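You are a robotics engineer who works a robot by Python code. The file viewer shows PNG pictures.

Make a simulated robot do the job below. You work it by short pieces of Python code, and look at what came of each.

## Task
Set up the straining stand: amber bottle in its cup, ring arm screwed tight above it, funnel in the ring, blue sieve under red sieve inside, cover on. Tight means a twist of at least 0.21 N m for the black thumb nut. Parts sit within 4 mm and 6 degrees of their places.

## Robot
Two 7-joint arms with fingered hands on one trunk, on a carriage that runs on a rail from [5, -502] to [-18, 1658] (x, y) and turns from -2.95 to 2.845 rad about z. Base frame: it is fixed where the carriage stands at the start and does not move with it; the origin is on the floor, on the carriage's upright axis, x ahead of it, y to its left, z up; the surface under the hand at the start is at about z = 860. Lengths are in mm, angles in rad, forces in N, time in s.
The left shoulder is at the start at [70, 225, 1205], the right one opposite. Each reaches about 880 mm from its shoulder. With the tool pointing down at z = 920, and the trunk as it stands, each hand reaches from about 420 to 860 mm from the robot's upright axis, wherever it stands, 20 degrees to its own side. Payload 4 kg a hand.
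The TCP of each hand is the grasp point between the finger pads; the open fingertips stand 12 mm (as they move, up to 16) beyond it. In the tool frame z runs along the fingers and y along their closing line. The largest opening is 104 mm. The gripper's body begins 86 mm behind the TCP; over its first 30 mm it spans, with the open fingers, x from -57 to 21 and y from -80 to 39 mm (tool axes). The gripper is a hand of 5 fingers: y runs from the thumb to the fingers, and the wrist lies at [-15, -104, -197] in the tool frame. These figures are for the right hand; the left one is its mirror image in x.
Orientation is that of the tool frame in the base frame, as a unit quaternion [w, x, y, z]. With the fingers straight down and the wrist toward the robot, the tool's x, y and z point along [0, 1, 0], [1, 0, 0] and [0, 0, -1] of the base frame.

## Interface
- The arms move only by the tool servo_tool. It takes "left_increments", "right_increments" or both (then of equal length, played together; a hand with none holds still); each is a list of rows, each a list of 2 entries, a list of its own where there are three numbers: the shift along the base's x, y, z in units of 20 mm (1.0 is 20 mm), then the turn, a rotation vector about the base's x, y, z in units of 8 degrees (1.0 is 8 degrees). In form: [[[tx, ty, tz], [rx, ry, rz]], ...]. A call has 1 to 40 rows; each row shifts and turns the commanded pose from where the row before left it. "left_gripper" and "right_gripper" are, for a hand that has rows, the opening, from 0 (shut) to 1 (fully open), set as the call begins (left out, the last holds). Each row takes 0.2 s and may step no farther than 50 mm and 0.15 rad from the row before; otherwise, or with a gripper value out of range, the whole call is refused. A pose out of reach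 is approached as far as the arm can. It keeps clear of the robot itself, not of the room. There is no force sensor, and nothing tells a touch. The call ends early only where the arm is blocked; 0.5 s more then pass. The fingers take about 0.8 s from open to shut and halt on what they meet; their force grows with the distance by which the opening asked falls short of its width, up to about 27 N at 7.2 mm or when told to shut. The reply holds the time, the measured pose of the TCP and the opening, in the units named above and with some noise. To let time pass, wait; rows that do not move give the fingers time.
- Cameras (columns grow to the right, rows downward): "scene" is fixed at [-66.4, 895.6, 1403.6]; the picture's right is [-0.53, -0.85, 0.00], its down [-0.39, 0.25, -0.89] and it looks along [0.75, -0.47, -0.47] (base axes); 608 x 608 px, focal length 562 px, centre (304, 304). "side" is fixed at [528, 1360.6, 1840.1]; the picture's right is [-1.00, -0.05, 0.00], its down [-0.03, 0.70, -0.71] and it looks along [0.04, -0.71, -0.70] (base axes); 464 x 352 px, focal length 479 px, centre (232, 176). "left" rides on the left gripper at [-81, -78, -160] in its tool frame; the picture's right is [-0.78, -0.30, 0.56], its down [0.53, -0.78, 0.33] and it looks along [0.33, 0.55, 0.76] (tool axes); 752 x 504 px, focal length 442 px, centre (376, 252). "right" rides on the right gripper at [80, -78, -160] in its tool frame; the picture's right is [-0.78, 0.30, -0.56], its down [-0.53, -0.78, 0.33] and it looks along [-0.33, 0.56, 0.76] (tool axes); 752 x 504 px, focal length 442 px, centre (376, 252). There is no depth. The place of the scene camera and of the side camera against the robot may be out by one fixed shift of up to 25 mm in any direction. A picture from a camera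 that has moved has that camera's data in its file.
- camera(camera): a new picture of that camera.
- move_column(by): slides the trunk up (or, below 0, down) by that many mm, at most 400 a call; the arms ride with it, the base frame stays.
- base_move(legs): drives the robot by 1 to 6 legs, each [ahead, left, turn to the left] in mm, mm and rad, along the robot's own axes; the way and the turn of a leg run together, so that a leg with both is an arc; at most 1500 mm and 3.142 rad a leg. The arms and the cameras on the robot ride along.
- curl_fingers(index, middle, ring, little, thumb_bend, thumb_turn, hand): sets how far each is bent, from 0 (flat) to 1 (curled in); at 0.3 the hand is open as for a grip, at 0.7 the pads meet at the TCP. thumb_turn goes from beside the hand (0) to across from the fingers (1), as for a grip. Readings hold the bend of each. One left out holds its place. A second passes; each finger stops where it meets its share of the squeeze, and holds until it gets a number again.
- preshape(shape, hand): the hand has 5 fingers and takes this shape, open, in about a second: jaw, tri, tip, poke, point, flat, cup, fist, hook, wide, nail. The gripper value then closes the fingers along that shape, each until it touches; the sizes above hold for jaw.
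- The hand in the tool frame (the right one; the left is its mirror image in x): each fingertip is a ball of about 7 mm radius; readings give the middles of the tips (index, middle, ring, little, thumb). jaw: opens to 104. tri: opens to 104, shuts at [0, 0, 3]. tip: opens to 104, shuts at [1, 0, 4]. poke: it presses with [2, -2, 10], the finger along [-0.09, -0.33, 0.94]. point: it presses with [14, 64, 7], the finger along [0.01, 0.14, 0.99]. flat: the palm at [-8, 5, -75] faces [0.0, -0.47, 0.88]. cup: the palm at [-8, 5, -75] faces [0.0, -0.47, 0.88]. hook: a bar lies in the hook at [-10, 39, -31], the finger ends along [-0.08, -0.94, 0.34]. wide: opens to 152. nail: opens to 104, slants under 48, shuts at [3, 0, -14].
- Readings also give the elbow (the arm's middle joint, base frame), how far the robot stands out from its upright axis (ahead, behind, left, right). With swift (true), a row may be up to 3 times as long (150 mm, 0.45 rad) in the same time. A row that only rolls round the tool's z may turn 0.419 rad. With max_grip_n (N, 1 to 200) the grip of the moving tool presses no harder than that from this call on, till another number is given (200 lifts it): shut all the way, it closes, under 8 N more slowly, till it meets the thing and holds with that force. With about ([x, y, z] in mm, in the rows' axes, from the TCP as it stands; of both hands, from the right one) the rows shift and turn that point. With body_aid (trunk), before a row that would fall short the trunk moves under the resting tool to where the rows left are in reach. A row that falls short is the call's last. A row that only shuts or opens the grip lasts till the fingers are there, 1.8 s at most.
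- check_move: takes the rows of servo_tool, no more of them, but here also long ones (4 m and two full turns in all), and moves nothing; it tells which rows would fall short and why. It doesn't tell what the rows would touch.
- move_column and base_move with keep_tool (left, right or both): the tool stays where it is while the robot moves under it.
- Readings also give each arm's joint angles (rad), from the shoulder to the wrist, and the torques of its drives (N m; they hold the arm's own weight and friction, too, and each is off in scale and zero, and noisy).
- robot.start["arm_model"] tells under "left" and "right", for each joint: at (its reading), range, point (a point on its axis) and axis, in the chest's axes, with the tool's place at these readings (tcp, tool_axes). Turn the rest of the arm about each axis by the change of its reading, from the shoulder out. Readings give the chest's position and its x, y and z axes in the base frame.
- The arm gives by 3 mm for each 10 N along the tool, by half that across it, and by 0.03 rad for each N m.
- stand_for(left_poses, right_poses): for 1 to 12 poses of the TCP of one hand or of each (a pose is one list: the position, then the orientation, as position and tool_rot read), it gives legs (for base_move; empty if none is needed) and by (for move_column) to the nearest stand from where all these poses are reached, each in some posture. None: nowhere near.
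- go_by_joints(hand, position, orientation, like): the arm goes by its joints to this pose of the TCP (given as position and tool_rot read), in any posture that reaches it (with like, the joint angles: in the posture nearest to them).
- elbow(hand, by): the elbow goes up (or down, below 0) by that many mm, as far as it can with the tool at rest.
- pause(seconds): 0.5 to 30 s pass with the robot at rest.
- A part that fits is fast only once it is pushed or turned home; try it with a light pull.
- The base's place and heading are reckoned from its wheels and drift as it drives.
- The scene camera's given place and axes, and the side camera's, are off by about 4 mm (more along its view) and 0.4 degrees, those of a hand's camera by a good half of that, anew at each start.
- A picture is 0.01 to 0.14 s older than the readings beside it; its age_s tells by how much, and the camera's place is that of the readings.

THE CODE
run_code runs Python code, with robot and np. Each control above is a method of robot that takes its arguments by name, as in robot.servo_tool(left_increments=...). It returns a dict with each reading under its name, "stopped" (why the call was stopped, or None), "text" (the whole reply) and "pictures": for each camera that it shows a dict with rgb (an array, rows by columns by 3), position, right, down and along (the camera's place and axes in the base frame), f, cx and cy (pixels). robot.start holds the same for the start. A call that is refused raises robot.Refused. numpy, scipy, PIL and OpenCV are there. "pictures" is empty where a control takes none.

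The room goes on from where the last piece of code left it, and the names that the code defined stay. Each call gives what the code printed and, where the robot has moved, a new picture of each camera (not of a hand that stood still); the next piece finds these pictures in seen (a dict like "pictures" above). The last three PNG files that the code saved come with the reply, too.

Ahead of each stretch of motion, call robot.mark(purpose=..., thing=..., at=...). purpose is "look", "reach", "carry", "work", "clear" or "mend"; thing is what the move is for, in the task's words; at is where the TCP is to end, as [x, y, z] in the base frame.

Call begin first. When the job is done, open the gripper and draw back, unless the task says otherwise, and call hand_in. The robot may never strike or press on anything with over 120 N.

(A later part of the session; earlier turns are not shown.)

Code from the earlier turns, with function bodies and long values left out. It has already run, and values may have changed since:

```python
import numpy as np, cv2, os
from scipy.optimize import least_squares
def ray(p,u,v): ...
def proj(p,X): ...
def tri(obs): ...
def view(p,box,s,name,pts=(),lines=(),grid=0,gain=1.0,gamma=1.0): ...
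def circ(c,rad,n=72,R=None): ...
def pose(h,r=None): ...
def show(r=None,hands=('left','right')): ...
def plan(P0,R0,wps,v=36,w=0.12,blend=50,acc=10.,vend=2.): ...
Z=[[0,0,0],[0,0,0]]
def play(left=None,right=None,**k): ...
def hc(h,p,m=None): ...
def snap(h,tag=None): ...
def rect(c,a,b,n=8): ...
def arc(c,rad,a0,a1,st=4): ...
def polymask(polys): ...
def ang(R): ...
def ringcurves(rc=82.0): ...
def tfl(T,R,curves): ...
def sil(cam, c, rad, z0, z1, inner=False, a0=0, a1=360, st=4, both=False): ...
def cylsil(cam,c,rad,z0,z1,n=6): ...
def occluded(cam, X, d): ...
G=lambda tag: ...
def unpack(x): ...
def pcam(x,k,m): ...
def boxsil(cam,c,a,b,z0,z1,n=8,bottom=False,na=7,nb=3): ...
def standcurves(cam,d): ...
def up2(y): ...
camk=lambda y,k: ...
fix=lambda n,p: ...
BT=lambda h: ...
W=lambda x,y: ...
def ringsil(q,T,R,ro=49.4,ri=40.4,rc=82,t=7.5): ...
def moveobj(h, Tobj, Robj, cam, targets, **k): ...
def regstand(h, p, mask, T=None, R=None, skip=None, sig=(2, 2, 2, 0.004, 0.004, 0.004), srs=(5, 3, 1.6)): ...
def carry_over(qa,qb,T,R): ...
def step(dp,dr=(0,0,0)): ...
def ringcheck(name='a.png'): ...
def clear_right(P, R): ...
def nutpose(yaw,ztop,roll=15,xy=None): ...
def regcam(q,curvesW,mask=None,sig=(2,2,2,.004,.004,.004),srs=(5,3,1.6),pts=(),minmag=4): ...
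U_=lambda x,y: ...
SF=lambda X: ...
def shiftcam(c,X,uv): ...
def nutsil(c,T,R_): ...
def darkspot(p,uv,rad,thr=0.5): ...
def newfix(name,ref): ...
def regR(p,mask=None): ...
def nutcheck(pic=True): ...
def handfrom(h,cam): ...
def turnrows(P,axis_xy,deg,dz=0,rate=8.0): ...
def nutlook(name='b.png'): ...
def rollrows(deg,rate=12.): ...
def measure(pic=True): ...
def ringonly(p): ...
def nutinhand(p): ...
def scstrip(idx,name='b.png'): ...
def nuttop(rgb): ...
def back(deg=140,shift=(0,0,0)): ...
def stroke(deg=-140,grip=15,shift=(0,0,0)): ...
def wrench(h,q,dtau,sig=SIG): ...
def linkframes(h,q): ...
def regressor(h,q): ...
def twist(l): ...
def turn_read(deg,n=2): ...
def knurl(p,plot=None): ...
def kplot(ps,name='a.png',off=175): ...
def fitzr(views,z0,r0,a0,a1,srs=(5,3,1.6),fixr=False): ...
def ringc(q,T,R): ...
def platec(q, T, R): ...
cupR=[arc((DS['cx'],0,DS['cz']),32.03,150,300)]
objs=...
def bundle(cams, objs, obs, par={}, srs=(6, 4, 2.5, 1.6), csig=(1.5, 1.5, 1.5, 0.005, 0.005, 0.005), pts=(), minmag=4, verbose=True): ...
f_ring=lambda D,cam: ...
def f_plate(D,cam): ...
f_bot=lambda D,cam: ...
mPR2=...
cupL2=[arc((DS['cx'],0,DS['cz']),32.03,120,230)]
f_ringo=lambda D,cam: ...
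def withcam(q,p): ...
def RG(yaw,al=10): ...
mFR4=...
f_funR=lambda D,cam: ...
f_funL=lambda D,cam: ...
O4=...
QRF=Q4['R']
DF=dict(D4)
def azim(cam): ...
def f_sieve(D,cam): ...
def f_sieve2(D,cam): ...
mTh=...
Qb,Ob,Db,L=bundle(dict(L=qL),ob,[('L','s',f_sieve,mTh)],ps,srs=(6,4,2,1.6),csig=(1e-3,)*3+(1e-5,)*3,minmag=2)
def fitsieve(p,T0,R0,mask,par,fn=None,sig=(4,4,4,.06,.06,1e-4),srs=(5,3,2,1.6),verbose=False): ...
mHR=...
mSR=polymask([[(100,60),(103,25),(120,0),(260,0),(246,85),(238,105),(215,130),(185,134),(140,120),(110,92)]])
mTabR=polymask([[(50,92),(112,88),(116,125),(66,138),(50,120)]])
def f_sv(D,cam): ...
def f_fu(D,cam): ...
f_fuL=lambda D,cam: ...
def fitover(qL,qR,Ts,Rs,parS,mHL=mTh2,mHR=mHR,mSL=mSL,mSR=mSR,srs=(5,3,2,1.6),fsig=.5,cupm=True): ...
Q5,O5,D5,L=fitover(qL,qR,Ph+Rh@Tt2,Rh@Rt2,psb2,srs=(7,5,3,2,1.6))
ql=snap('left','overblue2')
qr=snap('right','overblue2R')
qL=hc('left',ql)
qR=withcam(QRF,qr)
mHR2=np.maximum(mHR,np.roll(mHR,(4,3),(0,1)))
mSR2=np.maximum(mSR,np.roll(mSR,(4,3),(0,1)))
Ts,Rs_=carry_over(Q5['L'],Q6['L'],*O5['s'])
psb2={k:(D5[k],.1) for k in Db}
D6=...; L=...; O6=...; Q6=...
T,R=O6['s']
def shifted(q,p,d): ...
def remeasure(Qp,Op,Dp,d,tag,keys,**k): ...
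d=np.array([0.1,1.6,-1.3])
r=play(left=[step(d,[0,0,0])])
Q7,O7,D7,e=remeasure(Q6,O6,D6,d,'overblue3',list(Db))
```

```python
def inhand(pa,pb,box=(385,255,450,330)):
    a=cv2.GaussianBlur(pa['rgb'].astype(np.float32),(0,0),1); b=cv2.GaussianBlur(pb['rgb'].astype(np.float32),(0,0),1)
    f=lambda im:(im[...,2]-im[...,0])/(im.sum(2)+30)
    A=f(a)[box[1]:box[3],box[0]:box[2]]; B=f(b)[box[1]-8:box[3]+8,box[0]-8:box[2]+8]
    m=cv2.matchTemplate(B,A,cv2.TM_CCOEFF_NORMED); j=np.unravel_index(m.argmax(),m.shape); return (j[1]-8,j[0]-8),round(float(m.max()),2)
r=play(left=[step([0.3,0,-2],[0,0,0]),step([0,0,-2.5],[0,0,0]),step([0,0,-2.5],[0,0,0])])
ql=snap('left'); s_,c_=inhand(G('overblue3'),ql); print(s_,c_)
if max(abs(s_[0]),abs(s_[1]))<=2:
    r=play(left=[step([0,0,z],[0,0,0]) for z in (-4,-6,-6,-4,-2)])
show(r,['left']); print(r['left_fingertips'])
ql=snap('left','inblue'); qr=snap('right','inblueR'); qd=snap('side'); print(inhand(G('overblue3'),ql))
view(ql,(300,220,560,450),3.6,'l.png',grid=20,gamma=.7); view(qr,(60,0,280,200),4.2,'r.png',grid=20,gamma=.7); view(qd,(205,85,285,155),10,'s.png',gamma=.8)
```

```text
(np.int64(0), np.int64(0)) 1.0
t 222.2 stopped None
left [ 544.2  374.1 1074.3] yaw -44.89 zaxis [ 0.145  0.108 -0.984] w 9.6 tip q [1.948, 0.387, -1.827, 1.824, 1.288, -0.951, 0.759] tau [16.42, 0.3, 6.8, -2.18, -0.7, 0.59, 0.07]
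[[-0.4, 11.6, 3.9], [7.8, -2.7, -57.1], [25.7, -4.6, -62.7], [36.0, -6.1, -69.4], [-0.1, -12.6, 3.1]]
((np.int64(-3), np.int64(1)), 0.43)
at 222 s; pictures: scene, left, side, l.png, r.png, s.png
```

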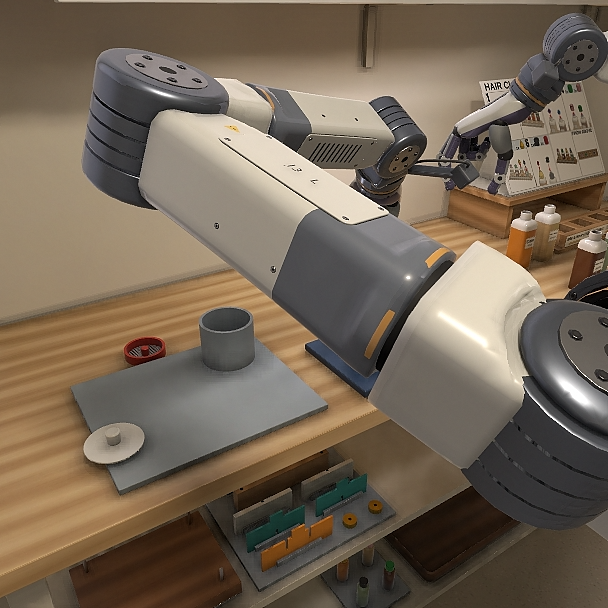

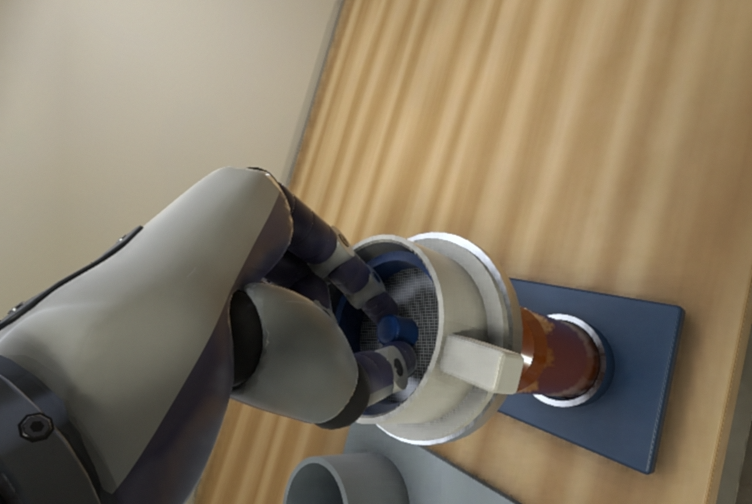

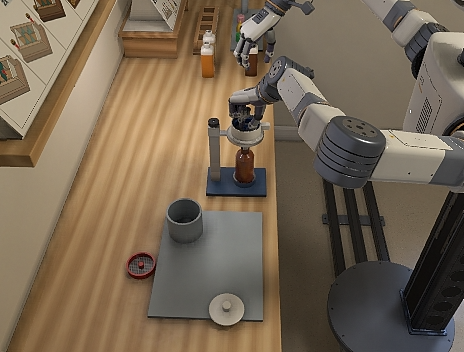

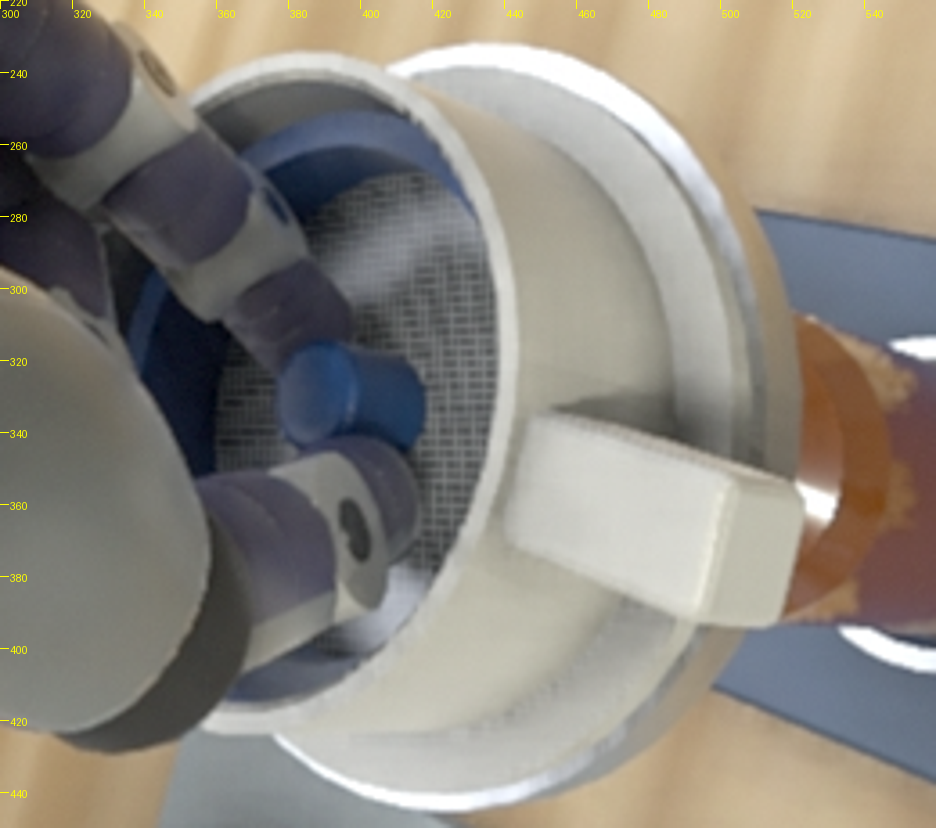

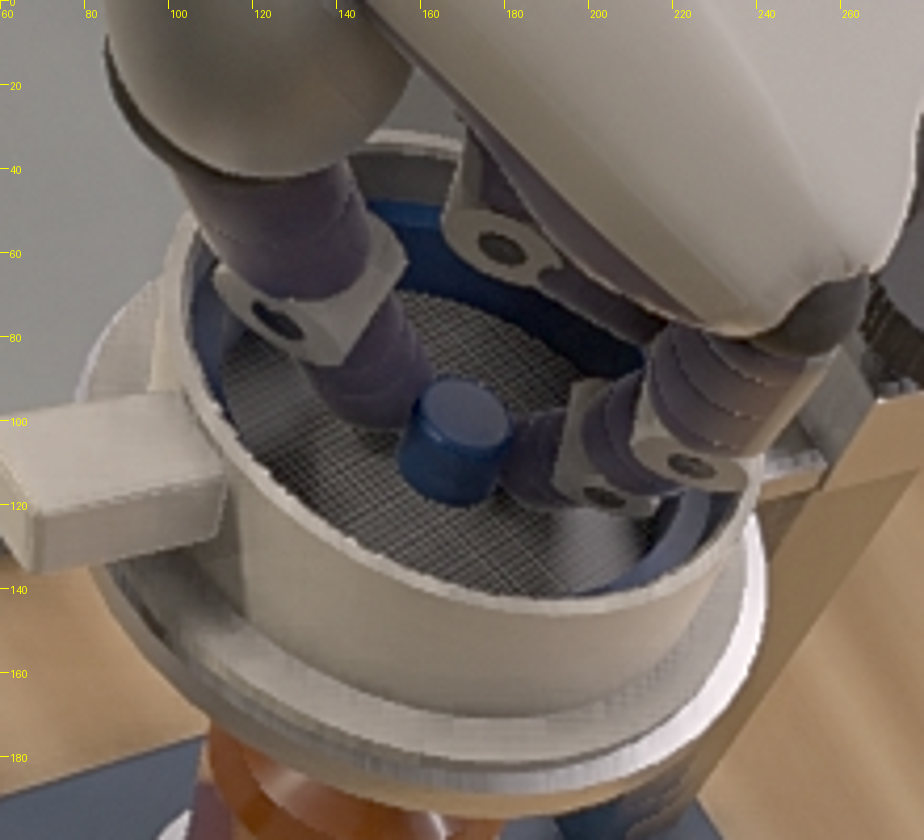

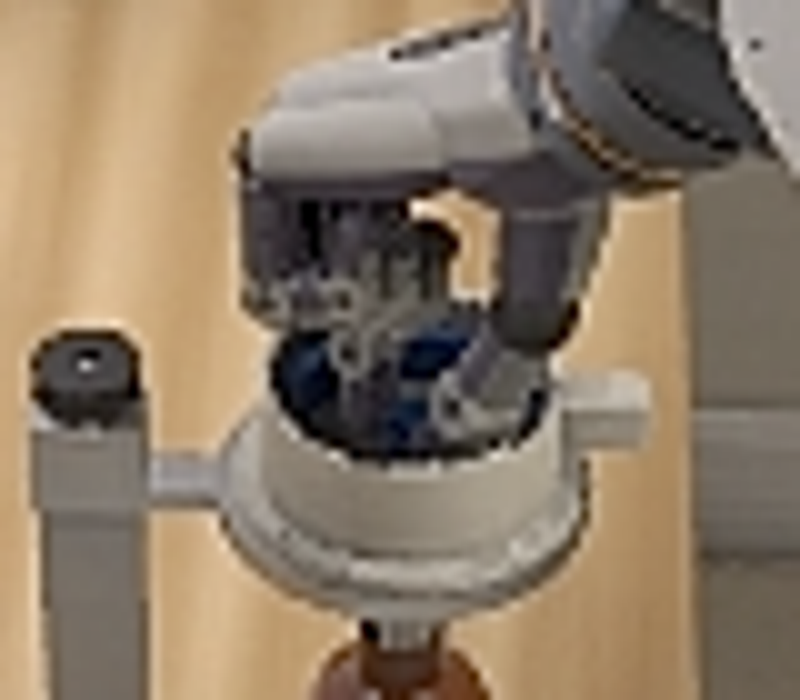

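```python
qR=withcam(QRF,qr); qL=shifted(Q7['L'],ql,np.array([0.3,0,-29.]))
par=dict(x0=(-143.5,.01),pyn=(DF['pyn'],.05),ro=(DF['ro'],.05),fi=(36.35,.05))
mL8=polymask([[(280,190),(352,243),(372,270),(368,410),(358,424),(330,432),(280,430)],[(440,332),(526,352),(522,398),(490,398),(438,372)]])
mR8=polymask([[(80,0),(100,45),(112,66),(150,70),(145,25),(165,25),(170,50),(240,120),(260,80),(280,0)]])|mTabR
ob=dict(stand=objs['stand'],ring=(O4['ring'][0],O4['ring'][1],(.2,.2,.2,.001,.001,1e-4)),fun=(O7['fun'][0],np.eye(3),(1,1,.1,.002,.002,1e-4)))
obs=[('R','stand',f_plate,mPR2|mFR4),('L','stand',f_plate,mL8|polymask([[(330,230),(480,230),(525,300),(520,400),(460,445),(330,445)]])),('R','stand',lambda D,c:cupR,None),('L','stand',lambda D,c:cupL2,None),('R','ring',f_ringo,mFR4),('L','ring',lambda D,c:sil(c,(0,0),D['ro'],0,7,False,110,260),mL8),
     ('R','fun',lambda D,c:[arc((0,0,0),D['fi'],0,360)],mR8),('L','fun',lambda D,c:[arc((0,0,0),D['fi'],azim(c)-110,azim(c)+110)],mL8)]
Q8,O8,D8,L=bundle(dict(R=qR,L=qL),ob,obs,par,srs=(4,3,2,1.6),csig=dict(R=(.3,.3,.3,.001,.001,.001),L=(1.5,1.5,2,.003,.003,.003)))
F8=O8['fun'][0]; Ts8,Rs8=carry_over(Q7['L'],Q8['L'],*O7['s']); print('sieve rim rel funnel',(Ts8-F8).round(1))
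for k,(a,b) in dict(plateTip=((111,65),(405,388.5)),thIP=((125.5,76),(398.5,367)),idxPIP=((224.5,111),(343.5,238.5)),idxPIPback=((238,115),(338,228))).items():
    X,e=tri([(Q8['R'],*a),(Q8['L'],*b)]); print(k,(X-F8).round(1),'radial %.1f'%np.linalg.norm((X-F8)[:2]),e)
def cyl(obs,A0,B0,r0):
    def f(x):
        A,B,r_=x[:3],x[3:6],x[6]; d=(B-A)/np.linalg.norm(B-A); out=[]
        for q,u,v in obs:
            o,dd=ray(q,u,v); n=np.cross(d,dd); out.append(abs((o-A)@n)/np.linalg.norm(n)-r_)
        return np.r_[out,(A[2]-A0[2]),(B[2]-B0[2]),(x[:6]-np.r_[A0,B0])*0.02]
    return least_squares(f,np.r_[A0,B0,r0])
s=cyl([(Q8['R'],101.5,41),(Q8['R'],111,60),(Q8['R'],143,39),(Q8['R'],147.5,55),(Q8['L'],357,353),(Q8['L'],375,351),(Q8['L'],369,405),(Q8['L'],391,395)],F8+[-19,15,8],F8+[-26,17,25],10)
A,B=s.x[:3]-F8,s.x[3:6]-F8; print('thumb prox',A.round(1),B.round(1),s.x[6].round(1),s.fun[:8].round(1),np.linalg.norm(A[:2]),np.linalg.norm(B[:2]))
view(Q8['L'],(300,220,560,450),3.6,'l.png',lines=L['L']+[np.array([A,B])+F8],grid=20,gamma=.7); view(Q8['R'],(60,0,280,200),4.2,'r.png',lines=L['R']+[np.array([A,B])+F8],grid=20,gamma=.7)
```

```text
cam R [ 0.2   0.09 -0.2 ] [-0.01 -0.02 -0.01]
cam L [-0.59  0.64  0.2 ] [-0.07  0.04 -0.02]
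stand [ 624.38  371.28 1042.45] axis [ 0. -0.  1.] sd [0.01 0.01 0.01] [0. 0.]
ring [ 543.7   371.5  1041.61] axis [-0.003 -0.     1.   ] sd [0.14 0.13 0.18] [0.06 0.06]
fun [ 542.04  372.37 1083.84] axis [0. 0. 1.] sd [0.19 0.16 0.1 ] [0.1  0.11]
{'x0': (-143.5, 0.01), 'pyn': (-53.21, 0.05), 'ro': (48.64, 0.04), 'fi': (36.48, 0.07)}
[('R', 'stand', 38, 0.01), ('L', 'stand', 33, 0.05), ('R', 'stand', 37, 0.0), ('L', 'stand', 27, 0.01), ('R', 'ring', 42, 0.19), ('L', 'ring', 27, 0.14), ('R', 'fun', 46, 0.2), ('L', 'fun', 47, 0.16)] []
sieve rim rel funnel [ -0.7   0.7 -10.8]
plateTip [-29.   17.1   2.5] radial 33.7 [[-0.9, 1.8], [-2.8, 0.6]]
thIP [-24.4  10.5   2.3] radial 26.6 [[-0.1, 0.2], [-0.2, 0.0]]
idxPIP [  6.6 -30.8  19.2] radial 31.5 [[-0.1, 0.2], [-0.3, 0.1]]
idxPIPback [ 13.3 -34.8  18.5] radial 37.3 [[-0.2, 0.5], [-0.7, 0.2]]
thumb prox [-19.4  15.6   8. ] [-26.   16.7  25. ] 8.9 [ 0.3  0.2  0.5 -0.1 -0.1 -0.4 -0.1 -0.4] 24.88203464635127 30.92318953455293
at 222 s; pictures: l.png, r.png
```

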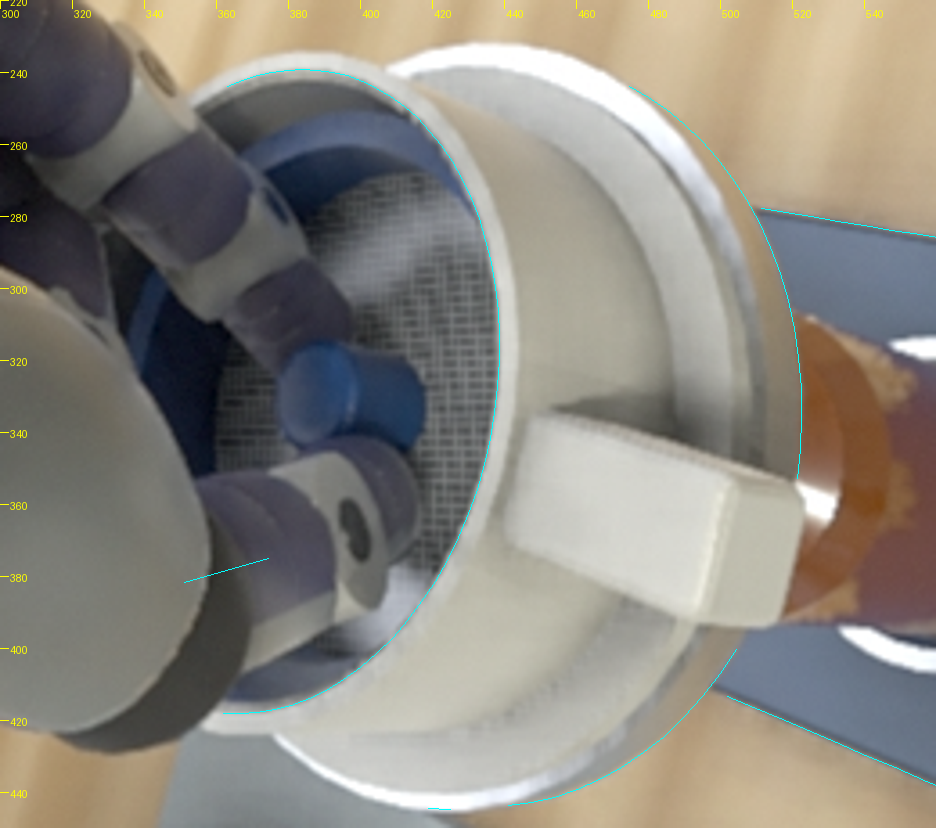

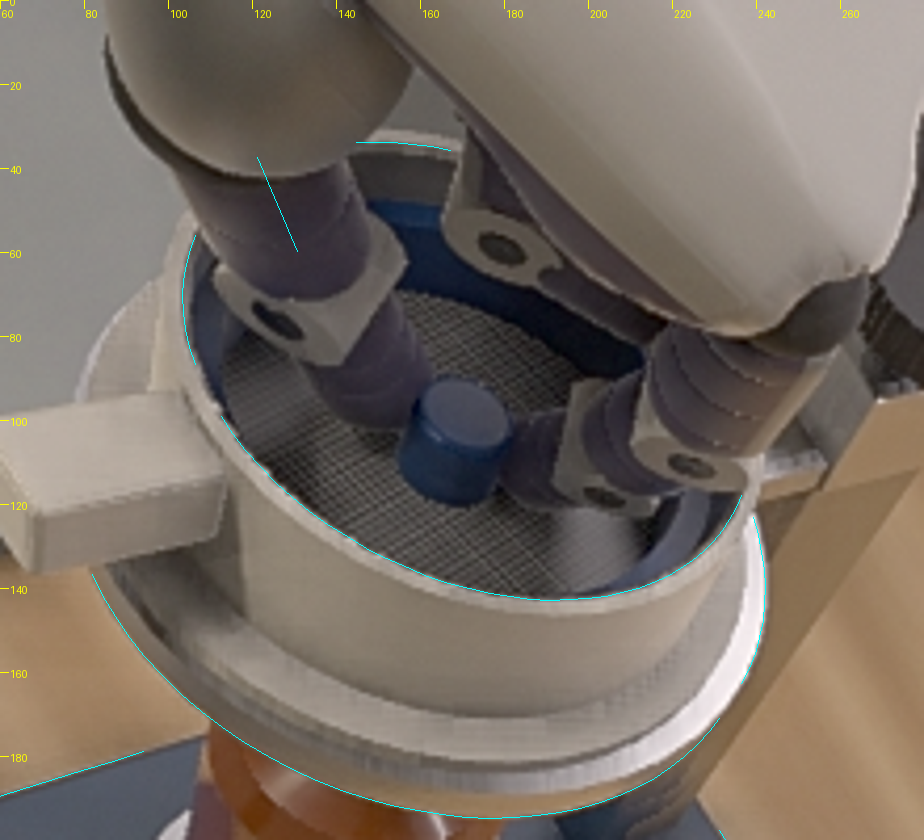

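```python
r=play(left=[step([0.5,-0.5,-3],[0,0,0]),step([0.3,-0.3,-3],[0,0,0]),step([0,0,-2],[0,0,0])]); show(r,['left']); print(r['left_fingertips'])
ql0=snap('left','inblue2'); qr0=snap('right','inblue2R')
robot.mark(purpose='clear',thing='blue sieve',at=[545,373,1110])
r=play(left=[Z,Z],left_gripper=0.16); show(r,['left']); print(r['left_fingertips'])
ql=snap('left','relblue'); qr=snap('right','relblueR')
view(qr0,(60,0,280,200),4.2,'a.png',grid=20,gamma=.7,lines=[circ(F8,36.4)]); view(ql,(300,220,560,450),3.6,'l.png',grid=20,gamma=.7); view(withcam(Q8['R'],qr),(60,0,280,200),4.2,'r.png',grid=20,gamma=.7,lines=[circ(F8,36.4),circ(F8+[0,0,-25.3],30.6),circ(F8+[0,0,-27.3],7)])
```

```text
t 223.1 stopped None
left [ 544.   372.2 1064.6] yaw -45.15 zaxis [ 0.146  0.106 -0.984] w 9.6 tip q [1.932, 0.382, -1.834, 1.824, 1.265, -0.944, 0.773] tau [16.23, 0.33, 6.85, -1.99, -0.72, 0.61, 0.07]
[[-0.4, 11.6, 3.9], [7.8, -2.7, -57.1], [25.7, -4.6, -62.7], [36.0, -6.1, -69.4], [-0.1, -12.6, 3.1]]
t 224.4 stopped None
left [ 543.9  372.  1064.8] yaw -45.15 zaxis [ 0.146  0.106 -0.984] w 17.2 tip q [1.932, 0.382, -1.834, 1.824, 1.265, -0.944, 0.773] tau [16.35, 0.58, 6.87, -2.17, -0.55, 0.53, 0.02]
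[[-0.2, 14.8, 4.5], [7.7, -3.2, -53.5], [24.5, -6.2, -59.9], [37.2, -6.1, -66.7], [0.6, -15.9, 3.0]]
at 224 s; pictures: scene, left, side, a.png, l.png, r.png
```

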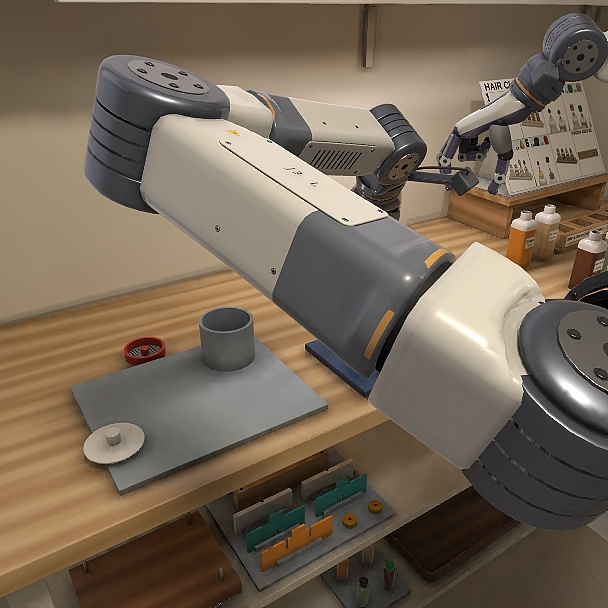

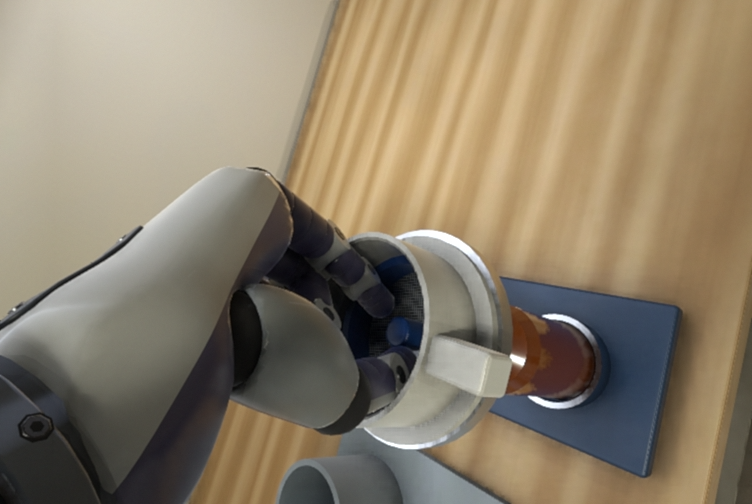

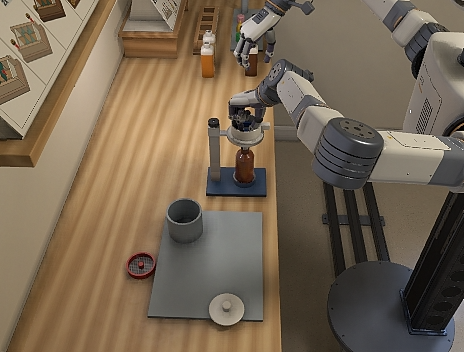

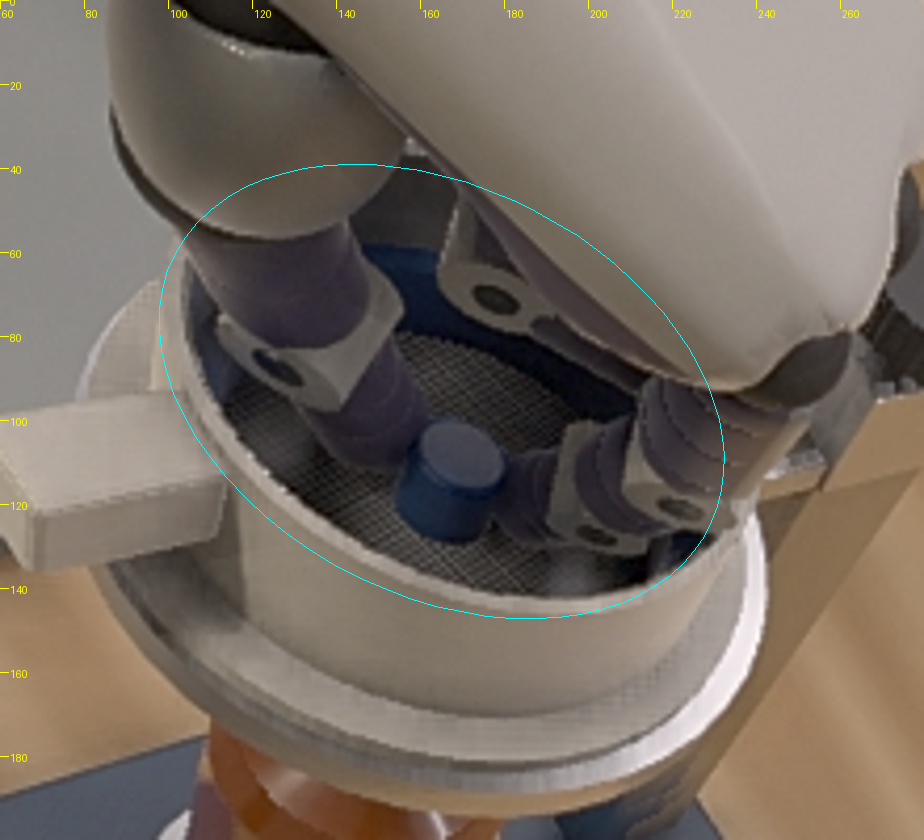

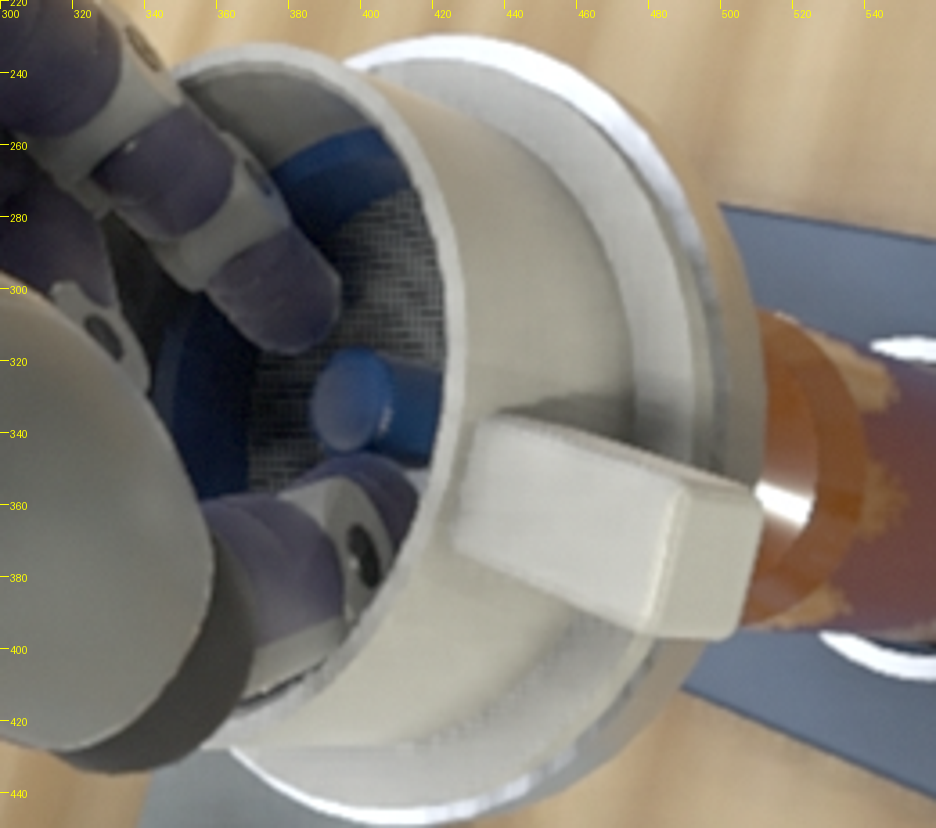

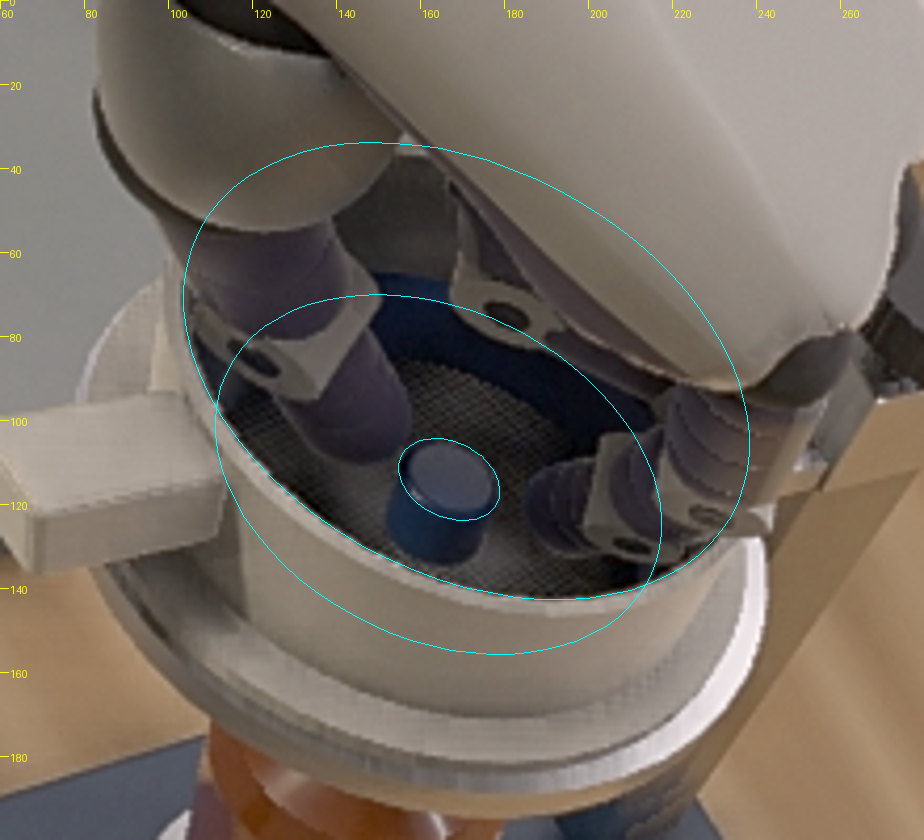

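```python
P,R=pose('left')
wps=[dict(p=P+[0,0,14],R=R,v=7,b=0),dict(p=P+[0,0,85],R=R,b=38,v=24),dict(p=[640,520,1125],R=RG(-25),b=70),dict(p=[778,660,1020],R=RG(-10),b=80),dict(p=[786,670,915],R=RG(-10),v=24)]
rows=plan(P,R,wps,v=40,acc=8); X=P+np.cumsum(np.array([r_[0] for r_ in rows])*20,0); print(X.round(0))
rr=robot.check_move(left_increments=rows+[step([0,0,-42],[0,0,0])]); print(rr['text'][:300])
if 'every row' in rr['text']:
    robot.mark(purpose='reach',thing='red sieve',at=[786,670,874])
    r=play(left=rows); show(r,['left']); print(r['left_fingertips'])
    ql=snap('left','prered'); view(ql,(340,240,560,440),4,'l.png',grid=20,gamma=.7)
    qr=snap('right','blueinR'); view(withcam(Q8['R'],qr),(60,0,280,200),4.2,'r.png',grid=20,gamma=.7,lines=[circ(F8,36.4),circ(F8+[0,0,-25.3],30.6),circ(F8+[0,0,-27.3],7)])
```

```text
[[ 544.  372. 1070.]
 [ 544.  372. 1077.]
 [ 544.  372. 1086.]
 [ 544.  372. 1102.]
 [ 544.  373. 1124.]
 [ 552.  384. 1143.]
 [ 567.  408. 1144.]
 [ 587.  438. 1139.]
 [ 608.  471. 1133.]
 [ 630.  502. 1125.]
 [ 653.  531. 1113.]
 [ 677.  557. 1097.]
 [ 701.  582. 1079.]
 [ 725.  606. 1060.]
 [ 747.  629. 1040.]
 [ 763.  645. 1018.]
 [ 772.  654.  998.]
 [ 778.  661.  977.]
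 [ 783.  666.  955.]
 [ 785.  668.  934.]
 [ 786.  669.  921.]
 [ 786.  670.  915.]]
every row is in reach
left fingertips at the last pose, as now bent (base frame): [[802.0, 668.0, 870.0], [783.0, 669.0, 928.0], [783.0, 685.0, 937.0], [784.0, 695.0, 946.0], [770.0, 673.0, 871.0]]
t 229.2 stopped None
left [785.8 671.9 915.9] yaw -10.00 zaxis [ 0.027  0.176 -0.984] w 16.7 tip q [1.543, 0.426, -1.904, 0.794, 1.429, -0.719, 0.307] tau [20.83, -0.46, 4.91, -2.07, -0.3, 0.88, -0.07]
[[-0.2, 14.8, 4.5], [9.3, -3.7, -46.9], [24.7, -7.9, -54.9], [36.5, -7.6, -62.1], [0.6, -15.9, 3.0]]
at 229 s; pictures: scene, left, side, l.png, r.png
```

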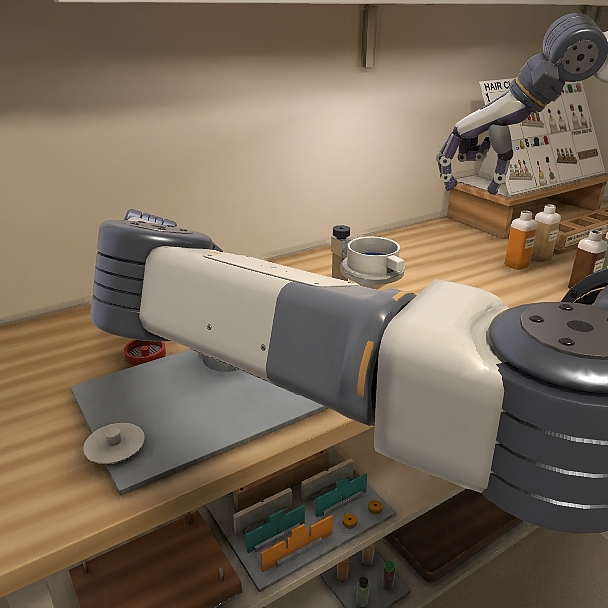

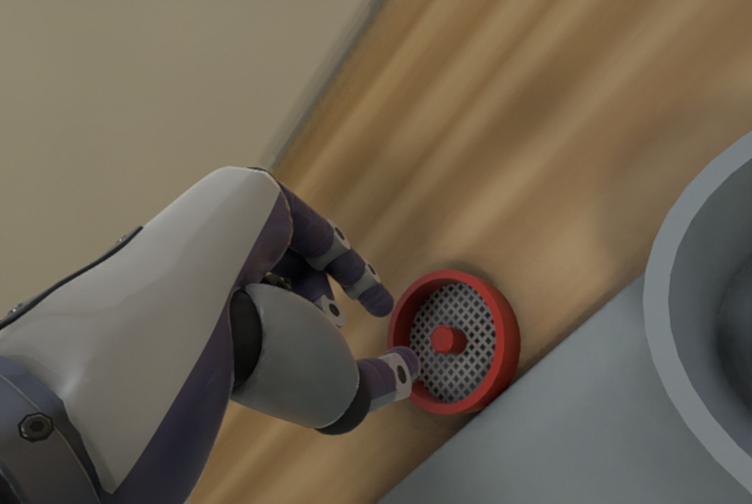

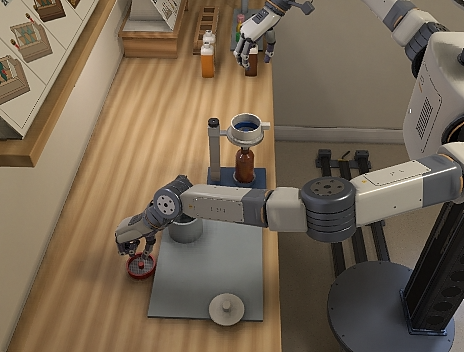

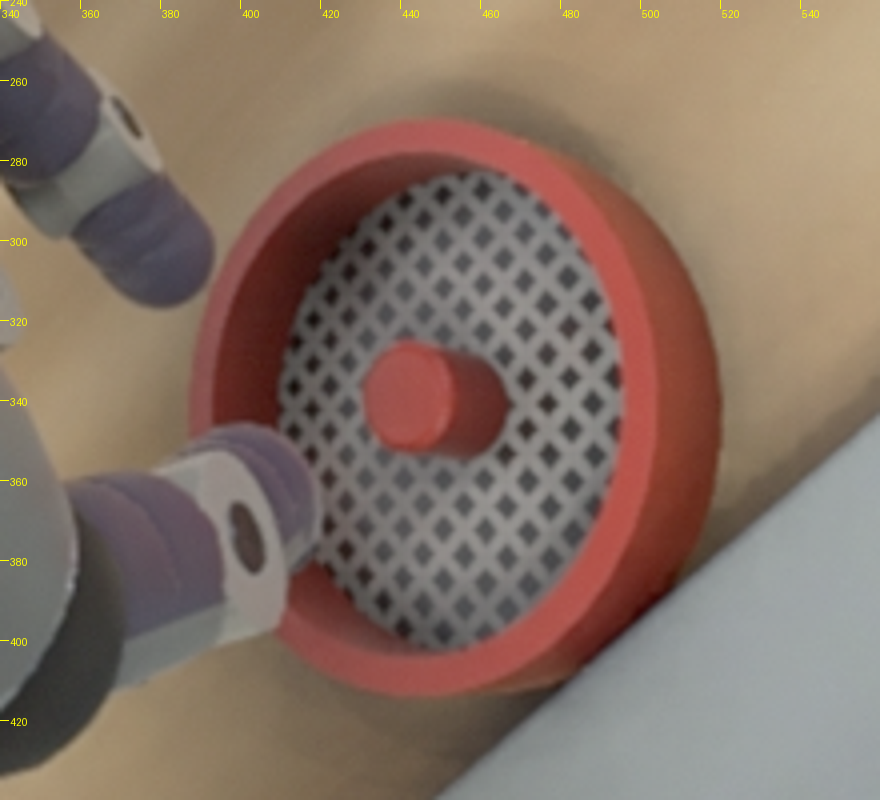

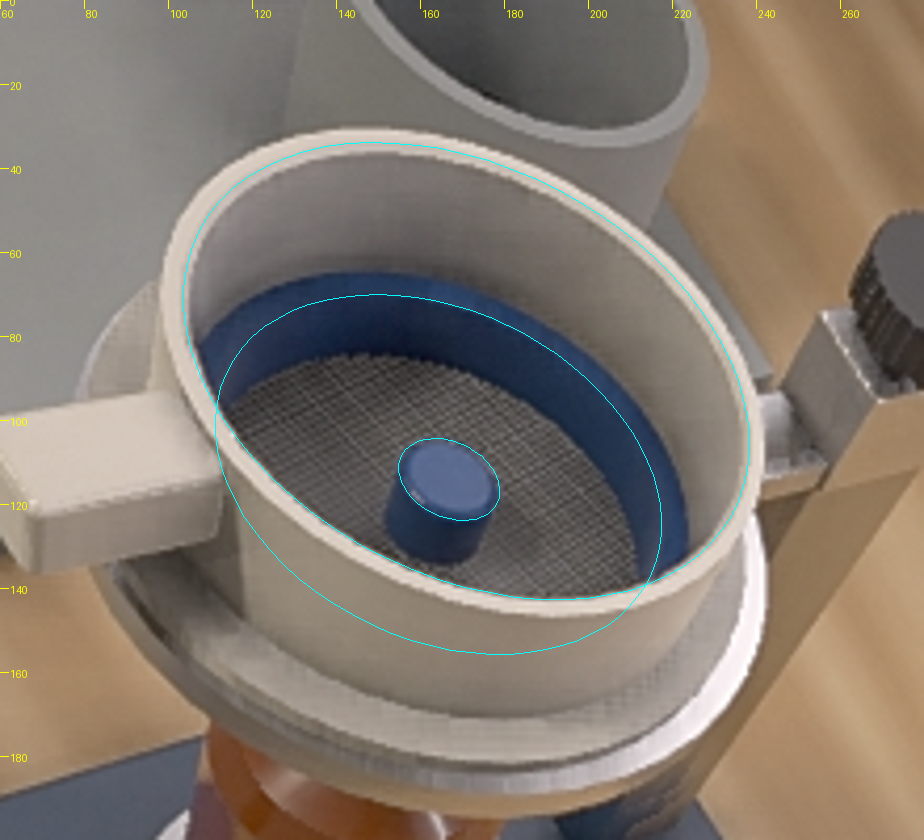

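```python
qL=hc('left',ql); Ph,Rh=handfrom('left',qL); print(Ph)
mTh3=polymask([[(250,170),(300,190),(385,280),(398,300),(388,320),(370,356),(405,342),(424,360),(422,388),(412,402),(340,445),(250,440)]])
ps=dict(so=(35.2,.05),si=(30.85,.5),sh=(15.7,.5),mz=(14.4,.5),kz=(2.,1),kr=(6.9,.5))
def f_sieveR(D,cam):
    a=azim(cam)
    return [arc((0,0,0),D['so'],a+100,a+260),arc((0,0,0),D['si'],0,360),arc((0,0,-D['sh']),D['so'],a+0,a+64),arc((0,0,-D['kz']),D['kr'],a+95,a+265,10),arc((0,0,-D['mz']),D['kr'],a-75,a+75,10),arc((0,0,-D['mz']),D['si'],a+125,a+235)]
ob=dict(s=(np.array([786,670,875.5]),np.eye(3),(5,5,5,.003,.003,1e-4)))
Qr,Or,Dr,L=bundle(dict(L=qL),ob,[('L','s',f_sieveR,mTh3)],ps,srs=(6,4,2,1.6),csig=(1e-3,)*3+(1e-5,)*3,minmag=2)
print('in tool',Rh.T@(Or['s'][0]-Ph))
view(Qr['L'],(360,255,540,435),5,'l.png',lines=L['L'],grid=20,gamma=.6)
# funnel and blue sieve from the right camera
obf=dict(fun=(F8,np.eye(3),(2,2,.05,.001,.001,1e-4)),s=(F8+[0,0,-25.3],np.eye(3),(1,1,2,.02,.02,1e-4)))
Qx,Ox,Dx,L=bundle(dict(R=withcam(Q8['R'],qr)),obf,[('R','fun',lambda D,c:[arc((0,0,0),D['fi'],0,360)],None),('R','s',lambda D,c:[arc((0,0,0),34.9,azim(c)+115,azim(c)+245),arc((0,0,-14.2),30.6,azim(c)+120,azim(c)+240),arc((0,0,-14.2),7,azim(c)-60,azim(c)+60,10),arc((0,0,-2),6.9,azim(c)+100,azim(c)+260,10)],None)],dict(fi=(36.,.5)),srs=(3,2,1.6),csig=(1e-3,)*3+(1e-5,)*3,minmag=2)
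view(Qx['R'],(80,15,260,165),5,'r.png',lines=L['R'],grid=20,gamma=.6)
```

```text
[785.712 672.775 914.376]
cam L [ 0. -0.  0.] [-0. -0. -0.]
s [785.64 672.04 874.43] axis [ 0.001 -0.001  1.   ] sd [0.24 0.23 0.45] [0.14 0.14]
{'so': (35.2, 0.05), 'si': (30.85, 0.08), 'sh': (15.82, 0.28), 'mz': (14.75, 0.18), 'kz': (1.58, 0.25), 'kr': (6.75, 0.1)}
[('L', 's', 165, 0.1)] []
in tool [-7.838  0.232 39.171]
cam R [0. 0. 0.] [ 0. -0.  0.]
fun [ 541.33  371.63 1083.84] axis [0. 0. 1.] sd [0.06 0.06 0.05] [0.06 0.06]
s [ 541.58  371.71 1058.82] axis [ 0.    -0.007  1.   ] sd [0.37 0.39 0.65] [0.36 0.33]
{'fi': (35.56, 0.04)}
[('R', 'fun', 90, 0.02), ('R', 's', 90, 0.08)] []
at 229 s; pictures: l.png, r.png
```

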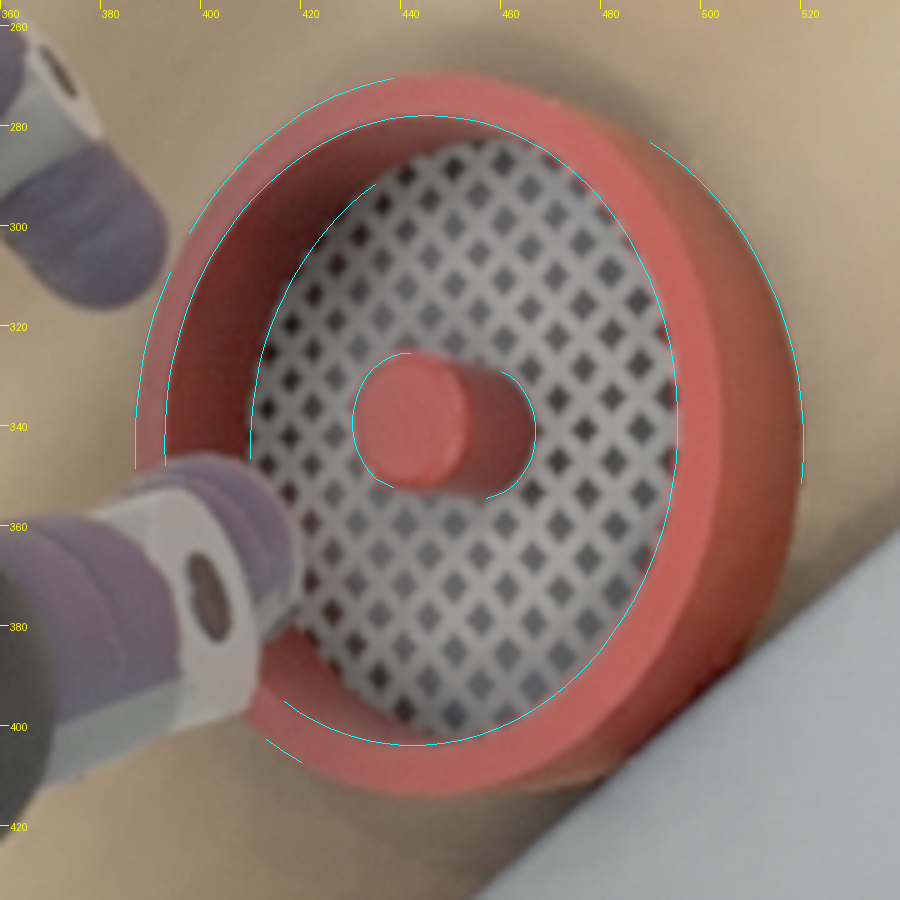

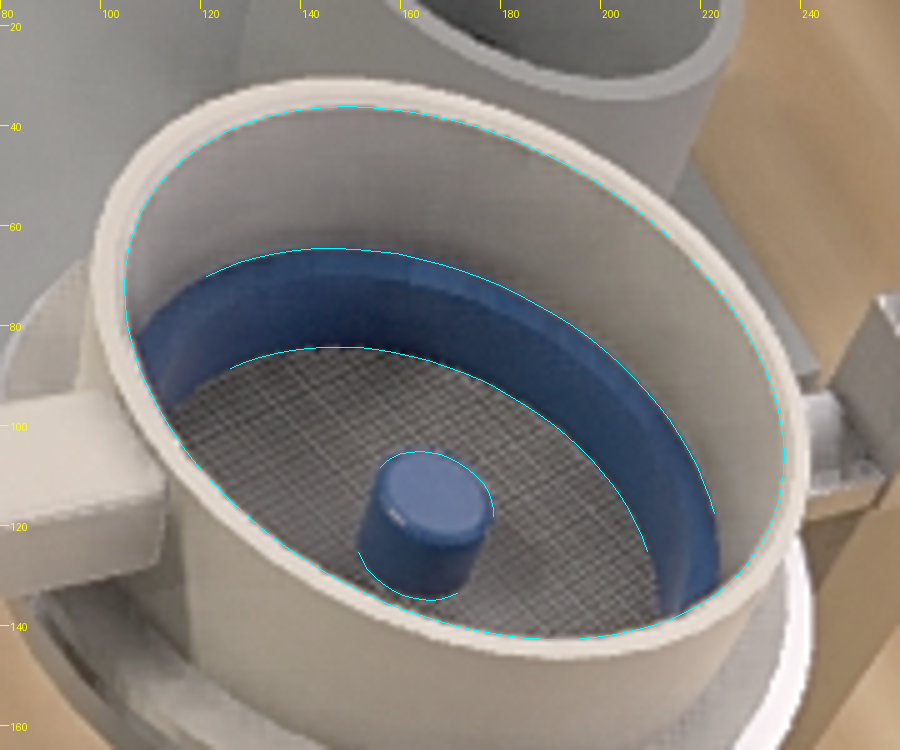

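```python
P,R=pose('left')
rows=plan(P,R,[dict(p=P+[0.4,-1.4,-15],R=R,b=8),dict(p=P+[0.4,-1.4,-41.8],R=R)],v=12,acc=5,vend=1.5)
r=play(left=rows,left_gripper=0.215); show(r,['left']); print(r['left_fingertips'])
ql=snap('left','atred'); q=hc('left',ql); Ph,Rh=handfrom('left',q); print(Ph)
psr={k:(Dr[k],.02) for k in Dr}
Tt,Rt,q,Ls,T,R=fitsieve(ql,np.array([0,-0.6,-1.5]),Rh.T,mTh,psr,fn=f_sieveR,sig=(4,4,4,.005,.005,1e-4)); print(Tt.round(2),Rt[:,2].round(3))
tips=np.array(r['left_fingertips'])[[0,4]]; print('tips in sieve',((tips-Tt)@Rt).round(1))
view(q,(280,210,500,430),4,'l.png',lines=Ls,pts=[Ph+Rh@t for t in tips],grid=20,gamma=.6)
```

```text
t 230.8 stopped None
left [786.4 668.4 874.2] yaw -10.01 zaxis [ 0.028  0.177 -0.984] w 20.9 tip q [1.461, 0.384, -1.888, 0.712, 1.412, -0.663, 0.295] tau [20.53, 0.13, 4.31, -1.87, -0.17, 0.85, -0.07]
[[0.2, 16.5, 3.7], [9.3, -3.7, -46.9], [24.7, -7.9, -54.9], [36.5, -7.6, -62.1], [-0.1, -19.8, 3.5]]
[787.762 667.84  874.817]
[ 3.17 -0.18  0.39] [ 0.183 -0.005 -0.983]
tips in sieve [[ 16.   -5.2  -3.9]
 [-19.8   0.8  -3.6]]
at 231 s; pictures: scene, left, side, l.png
```

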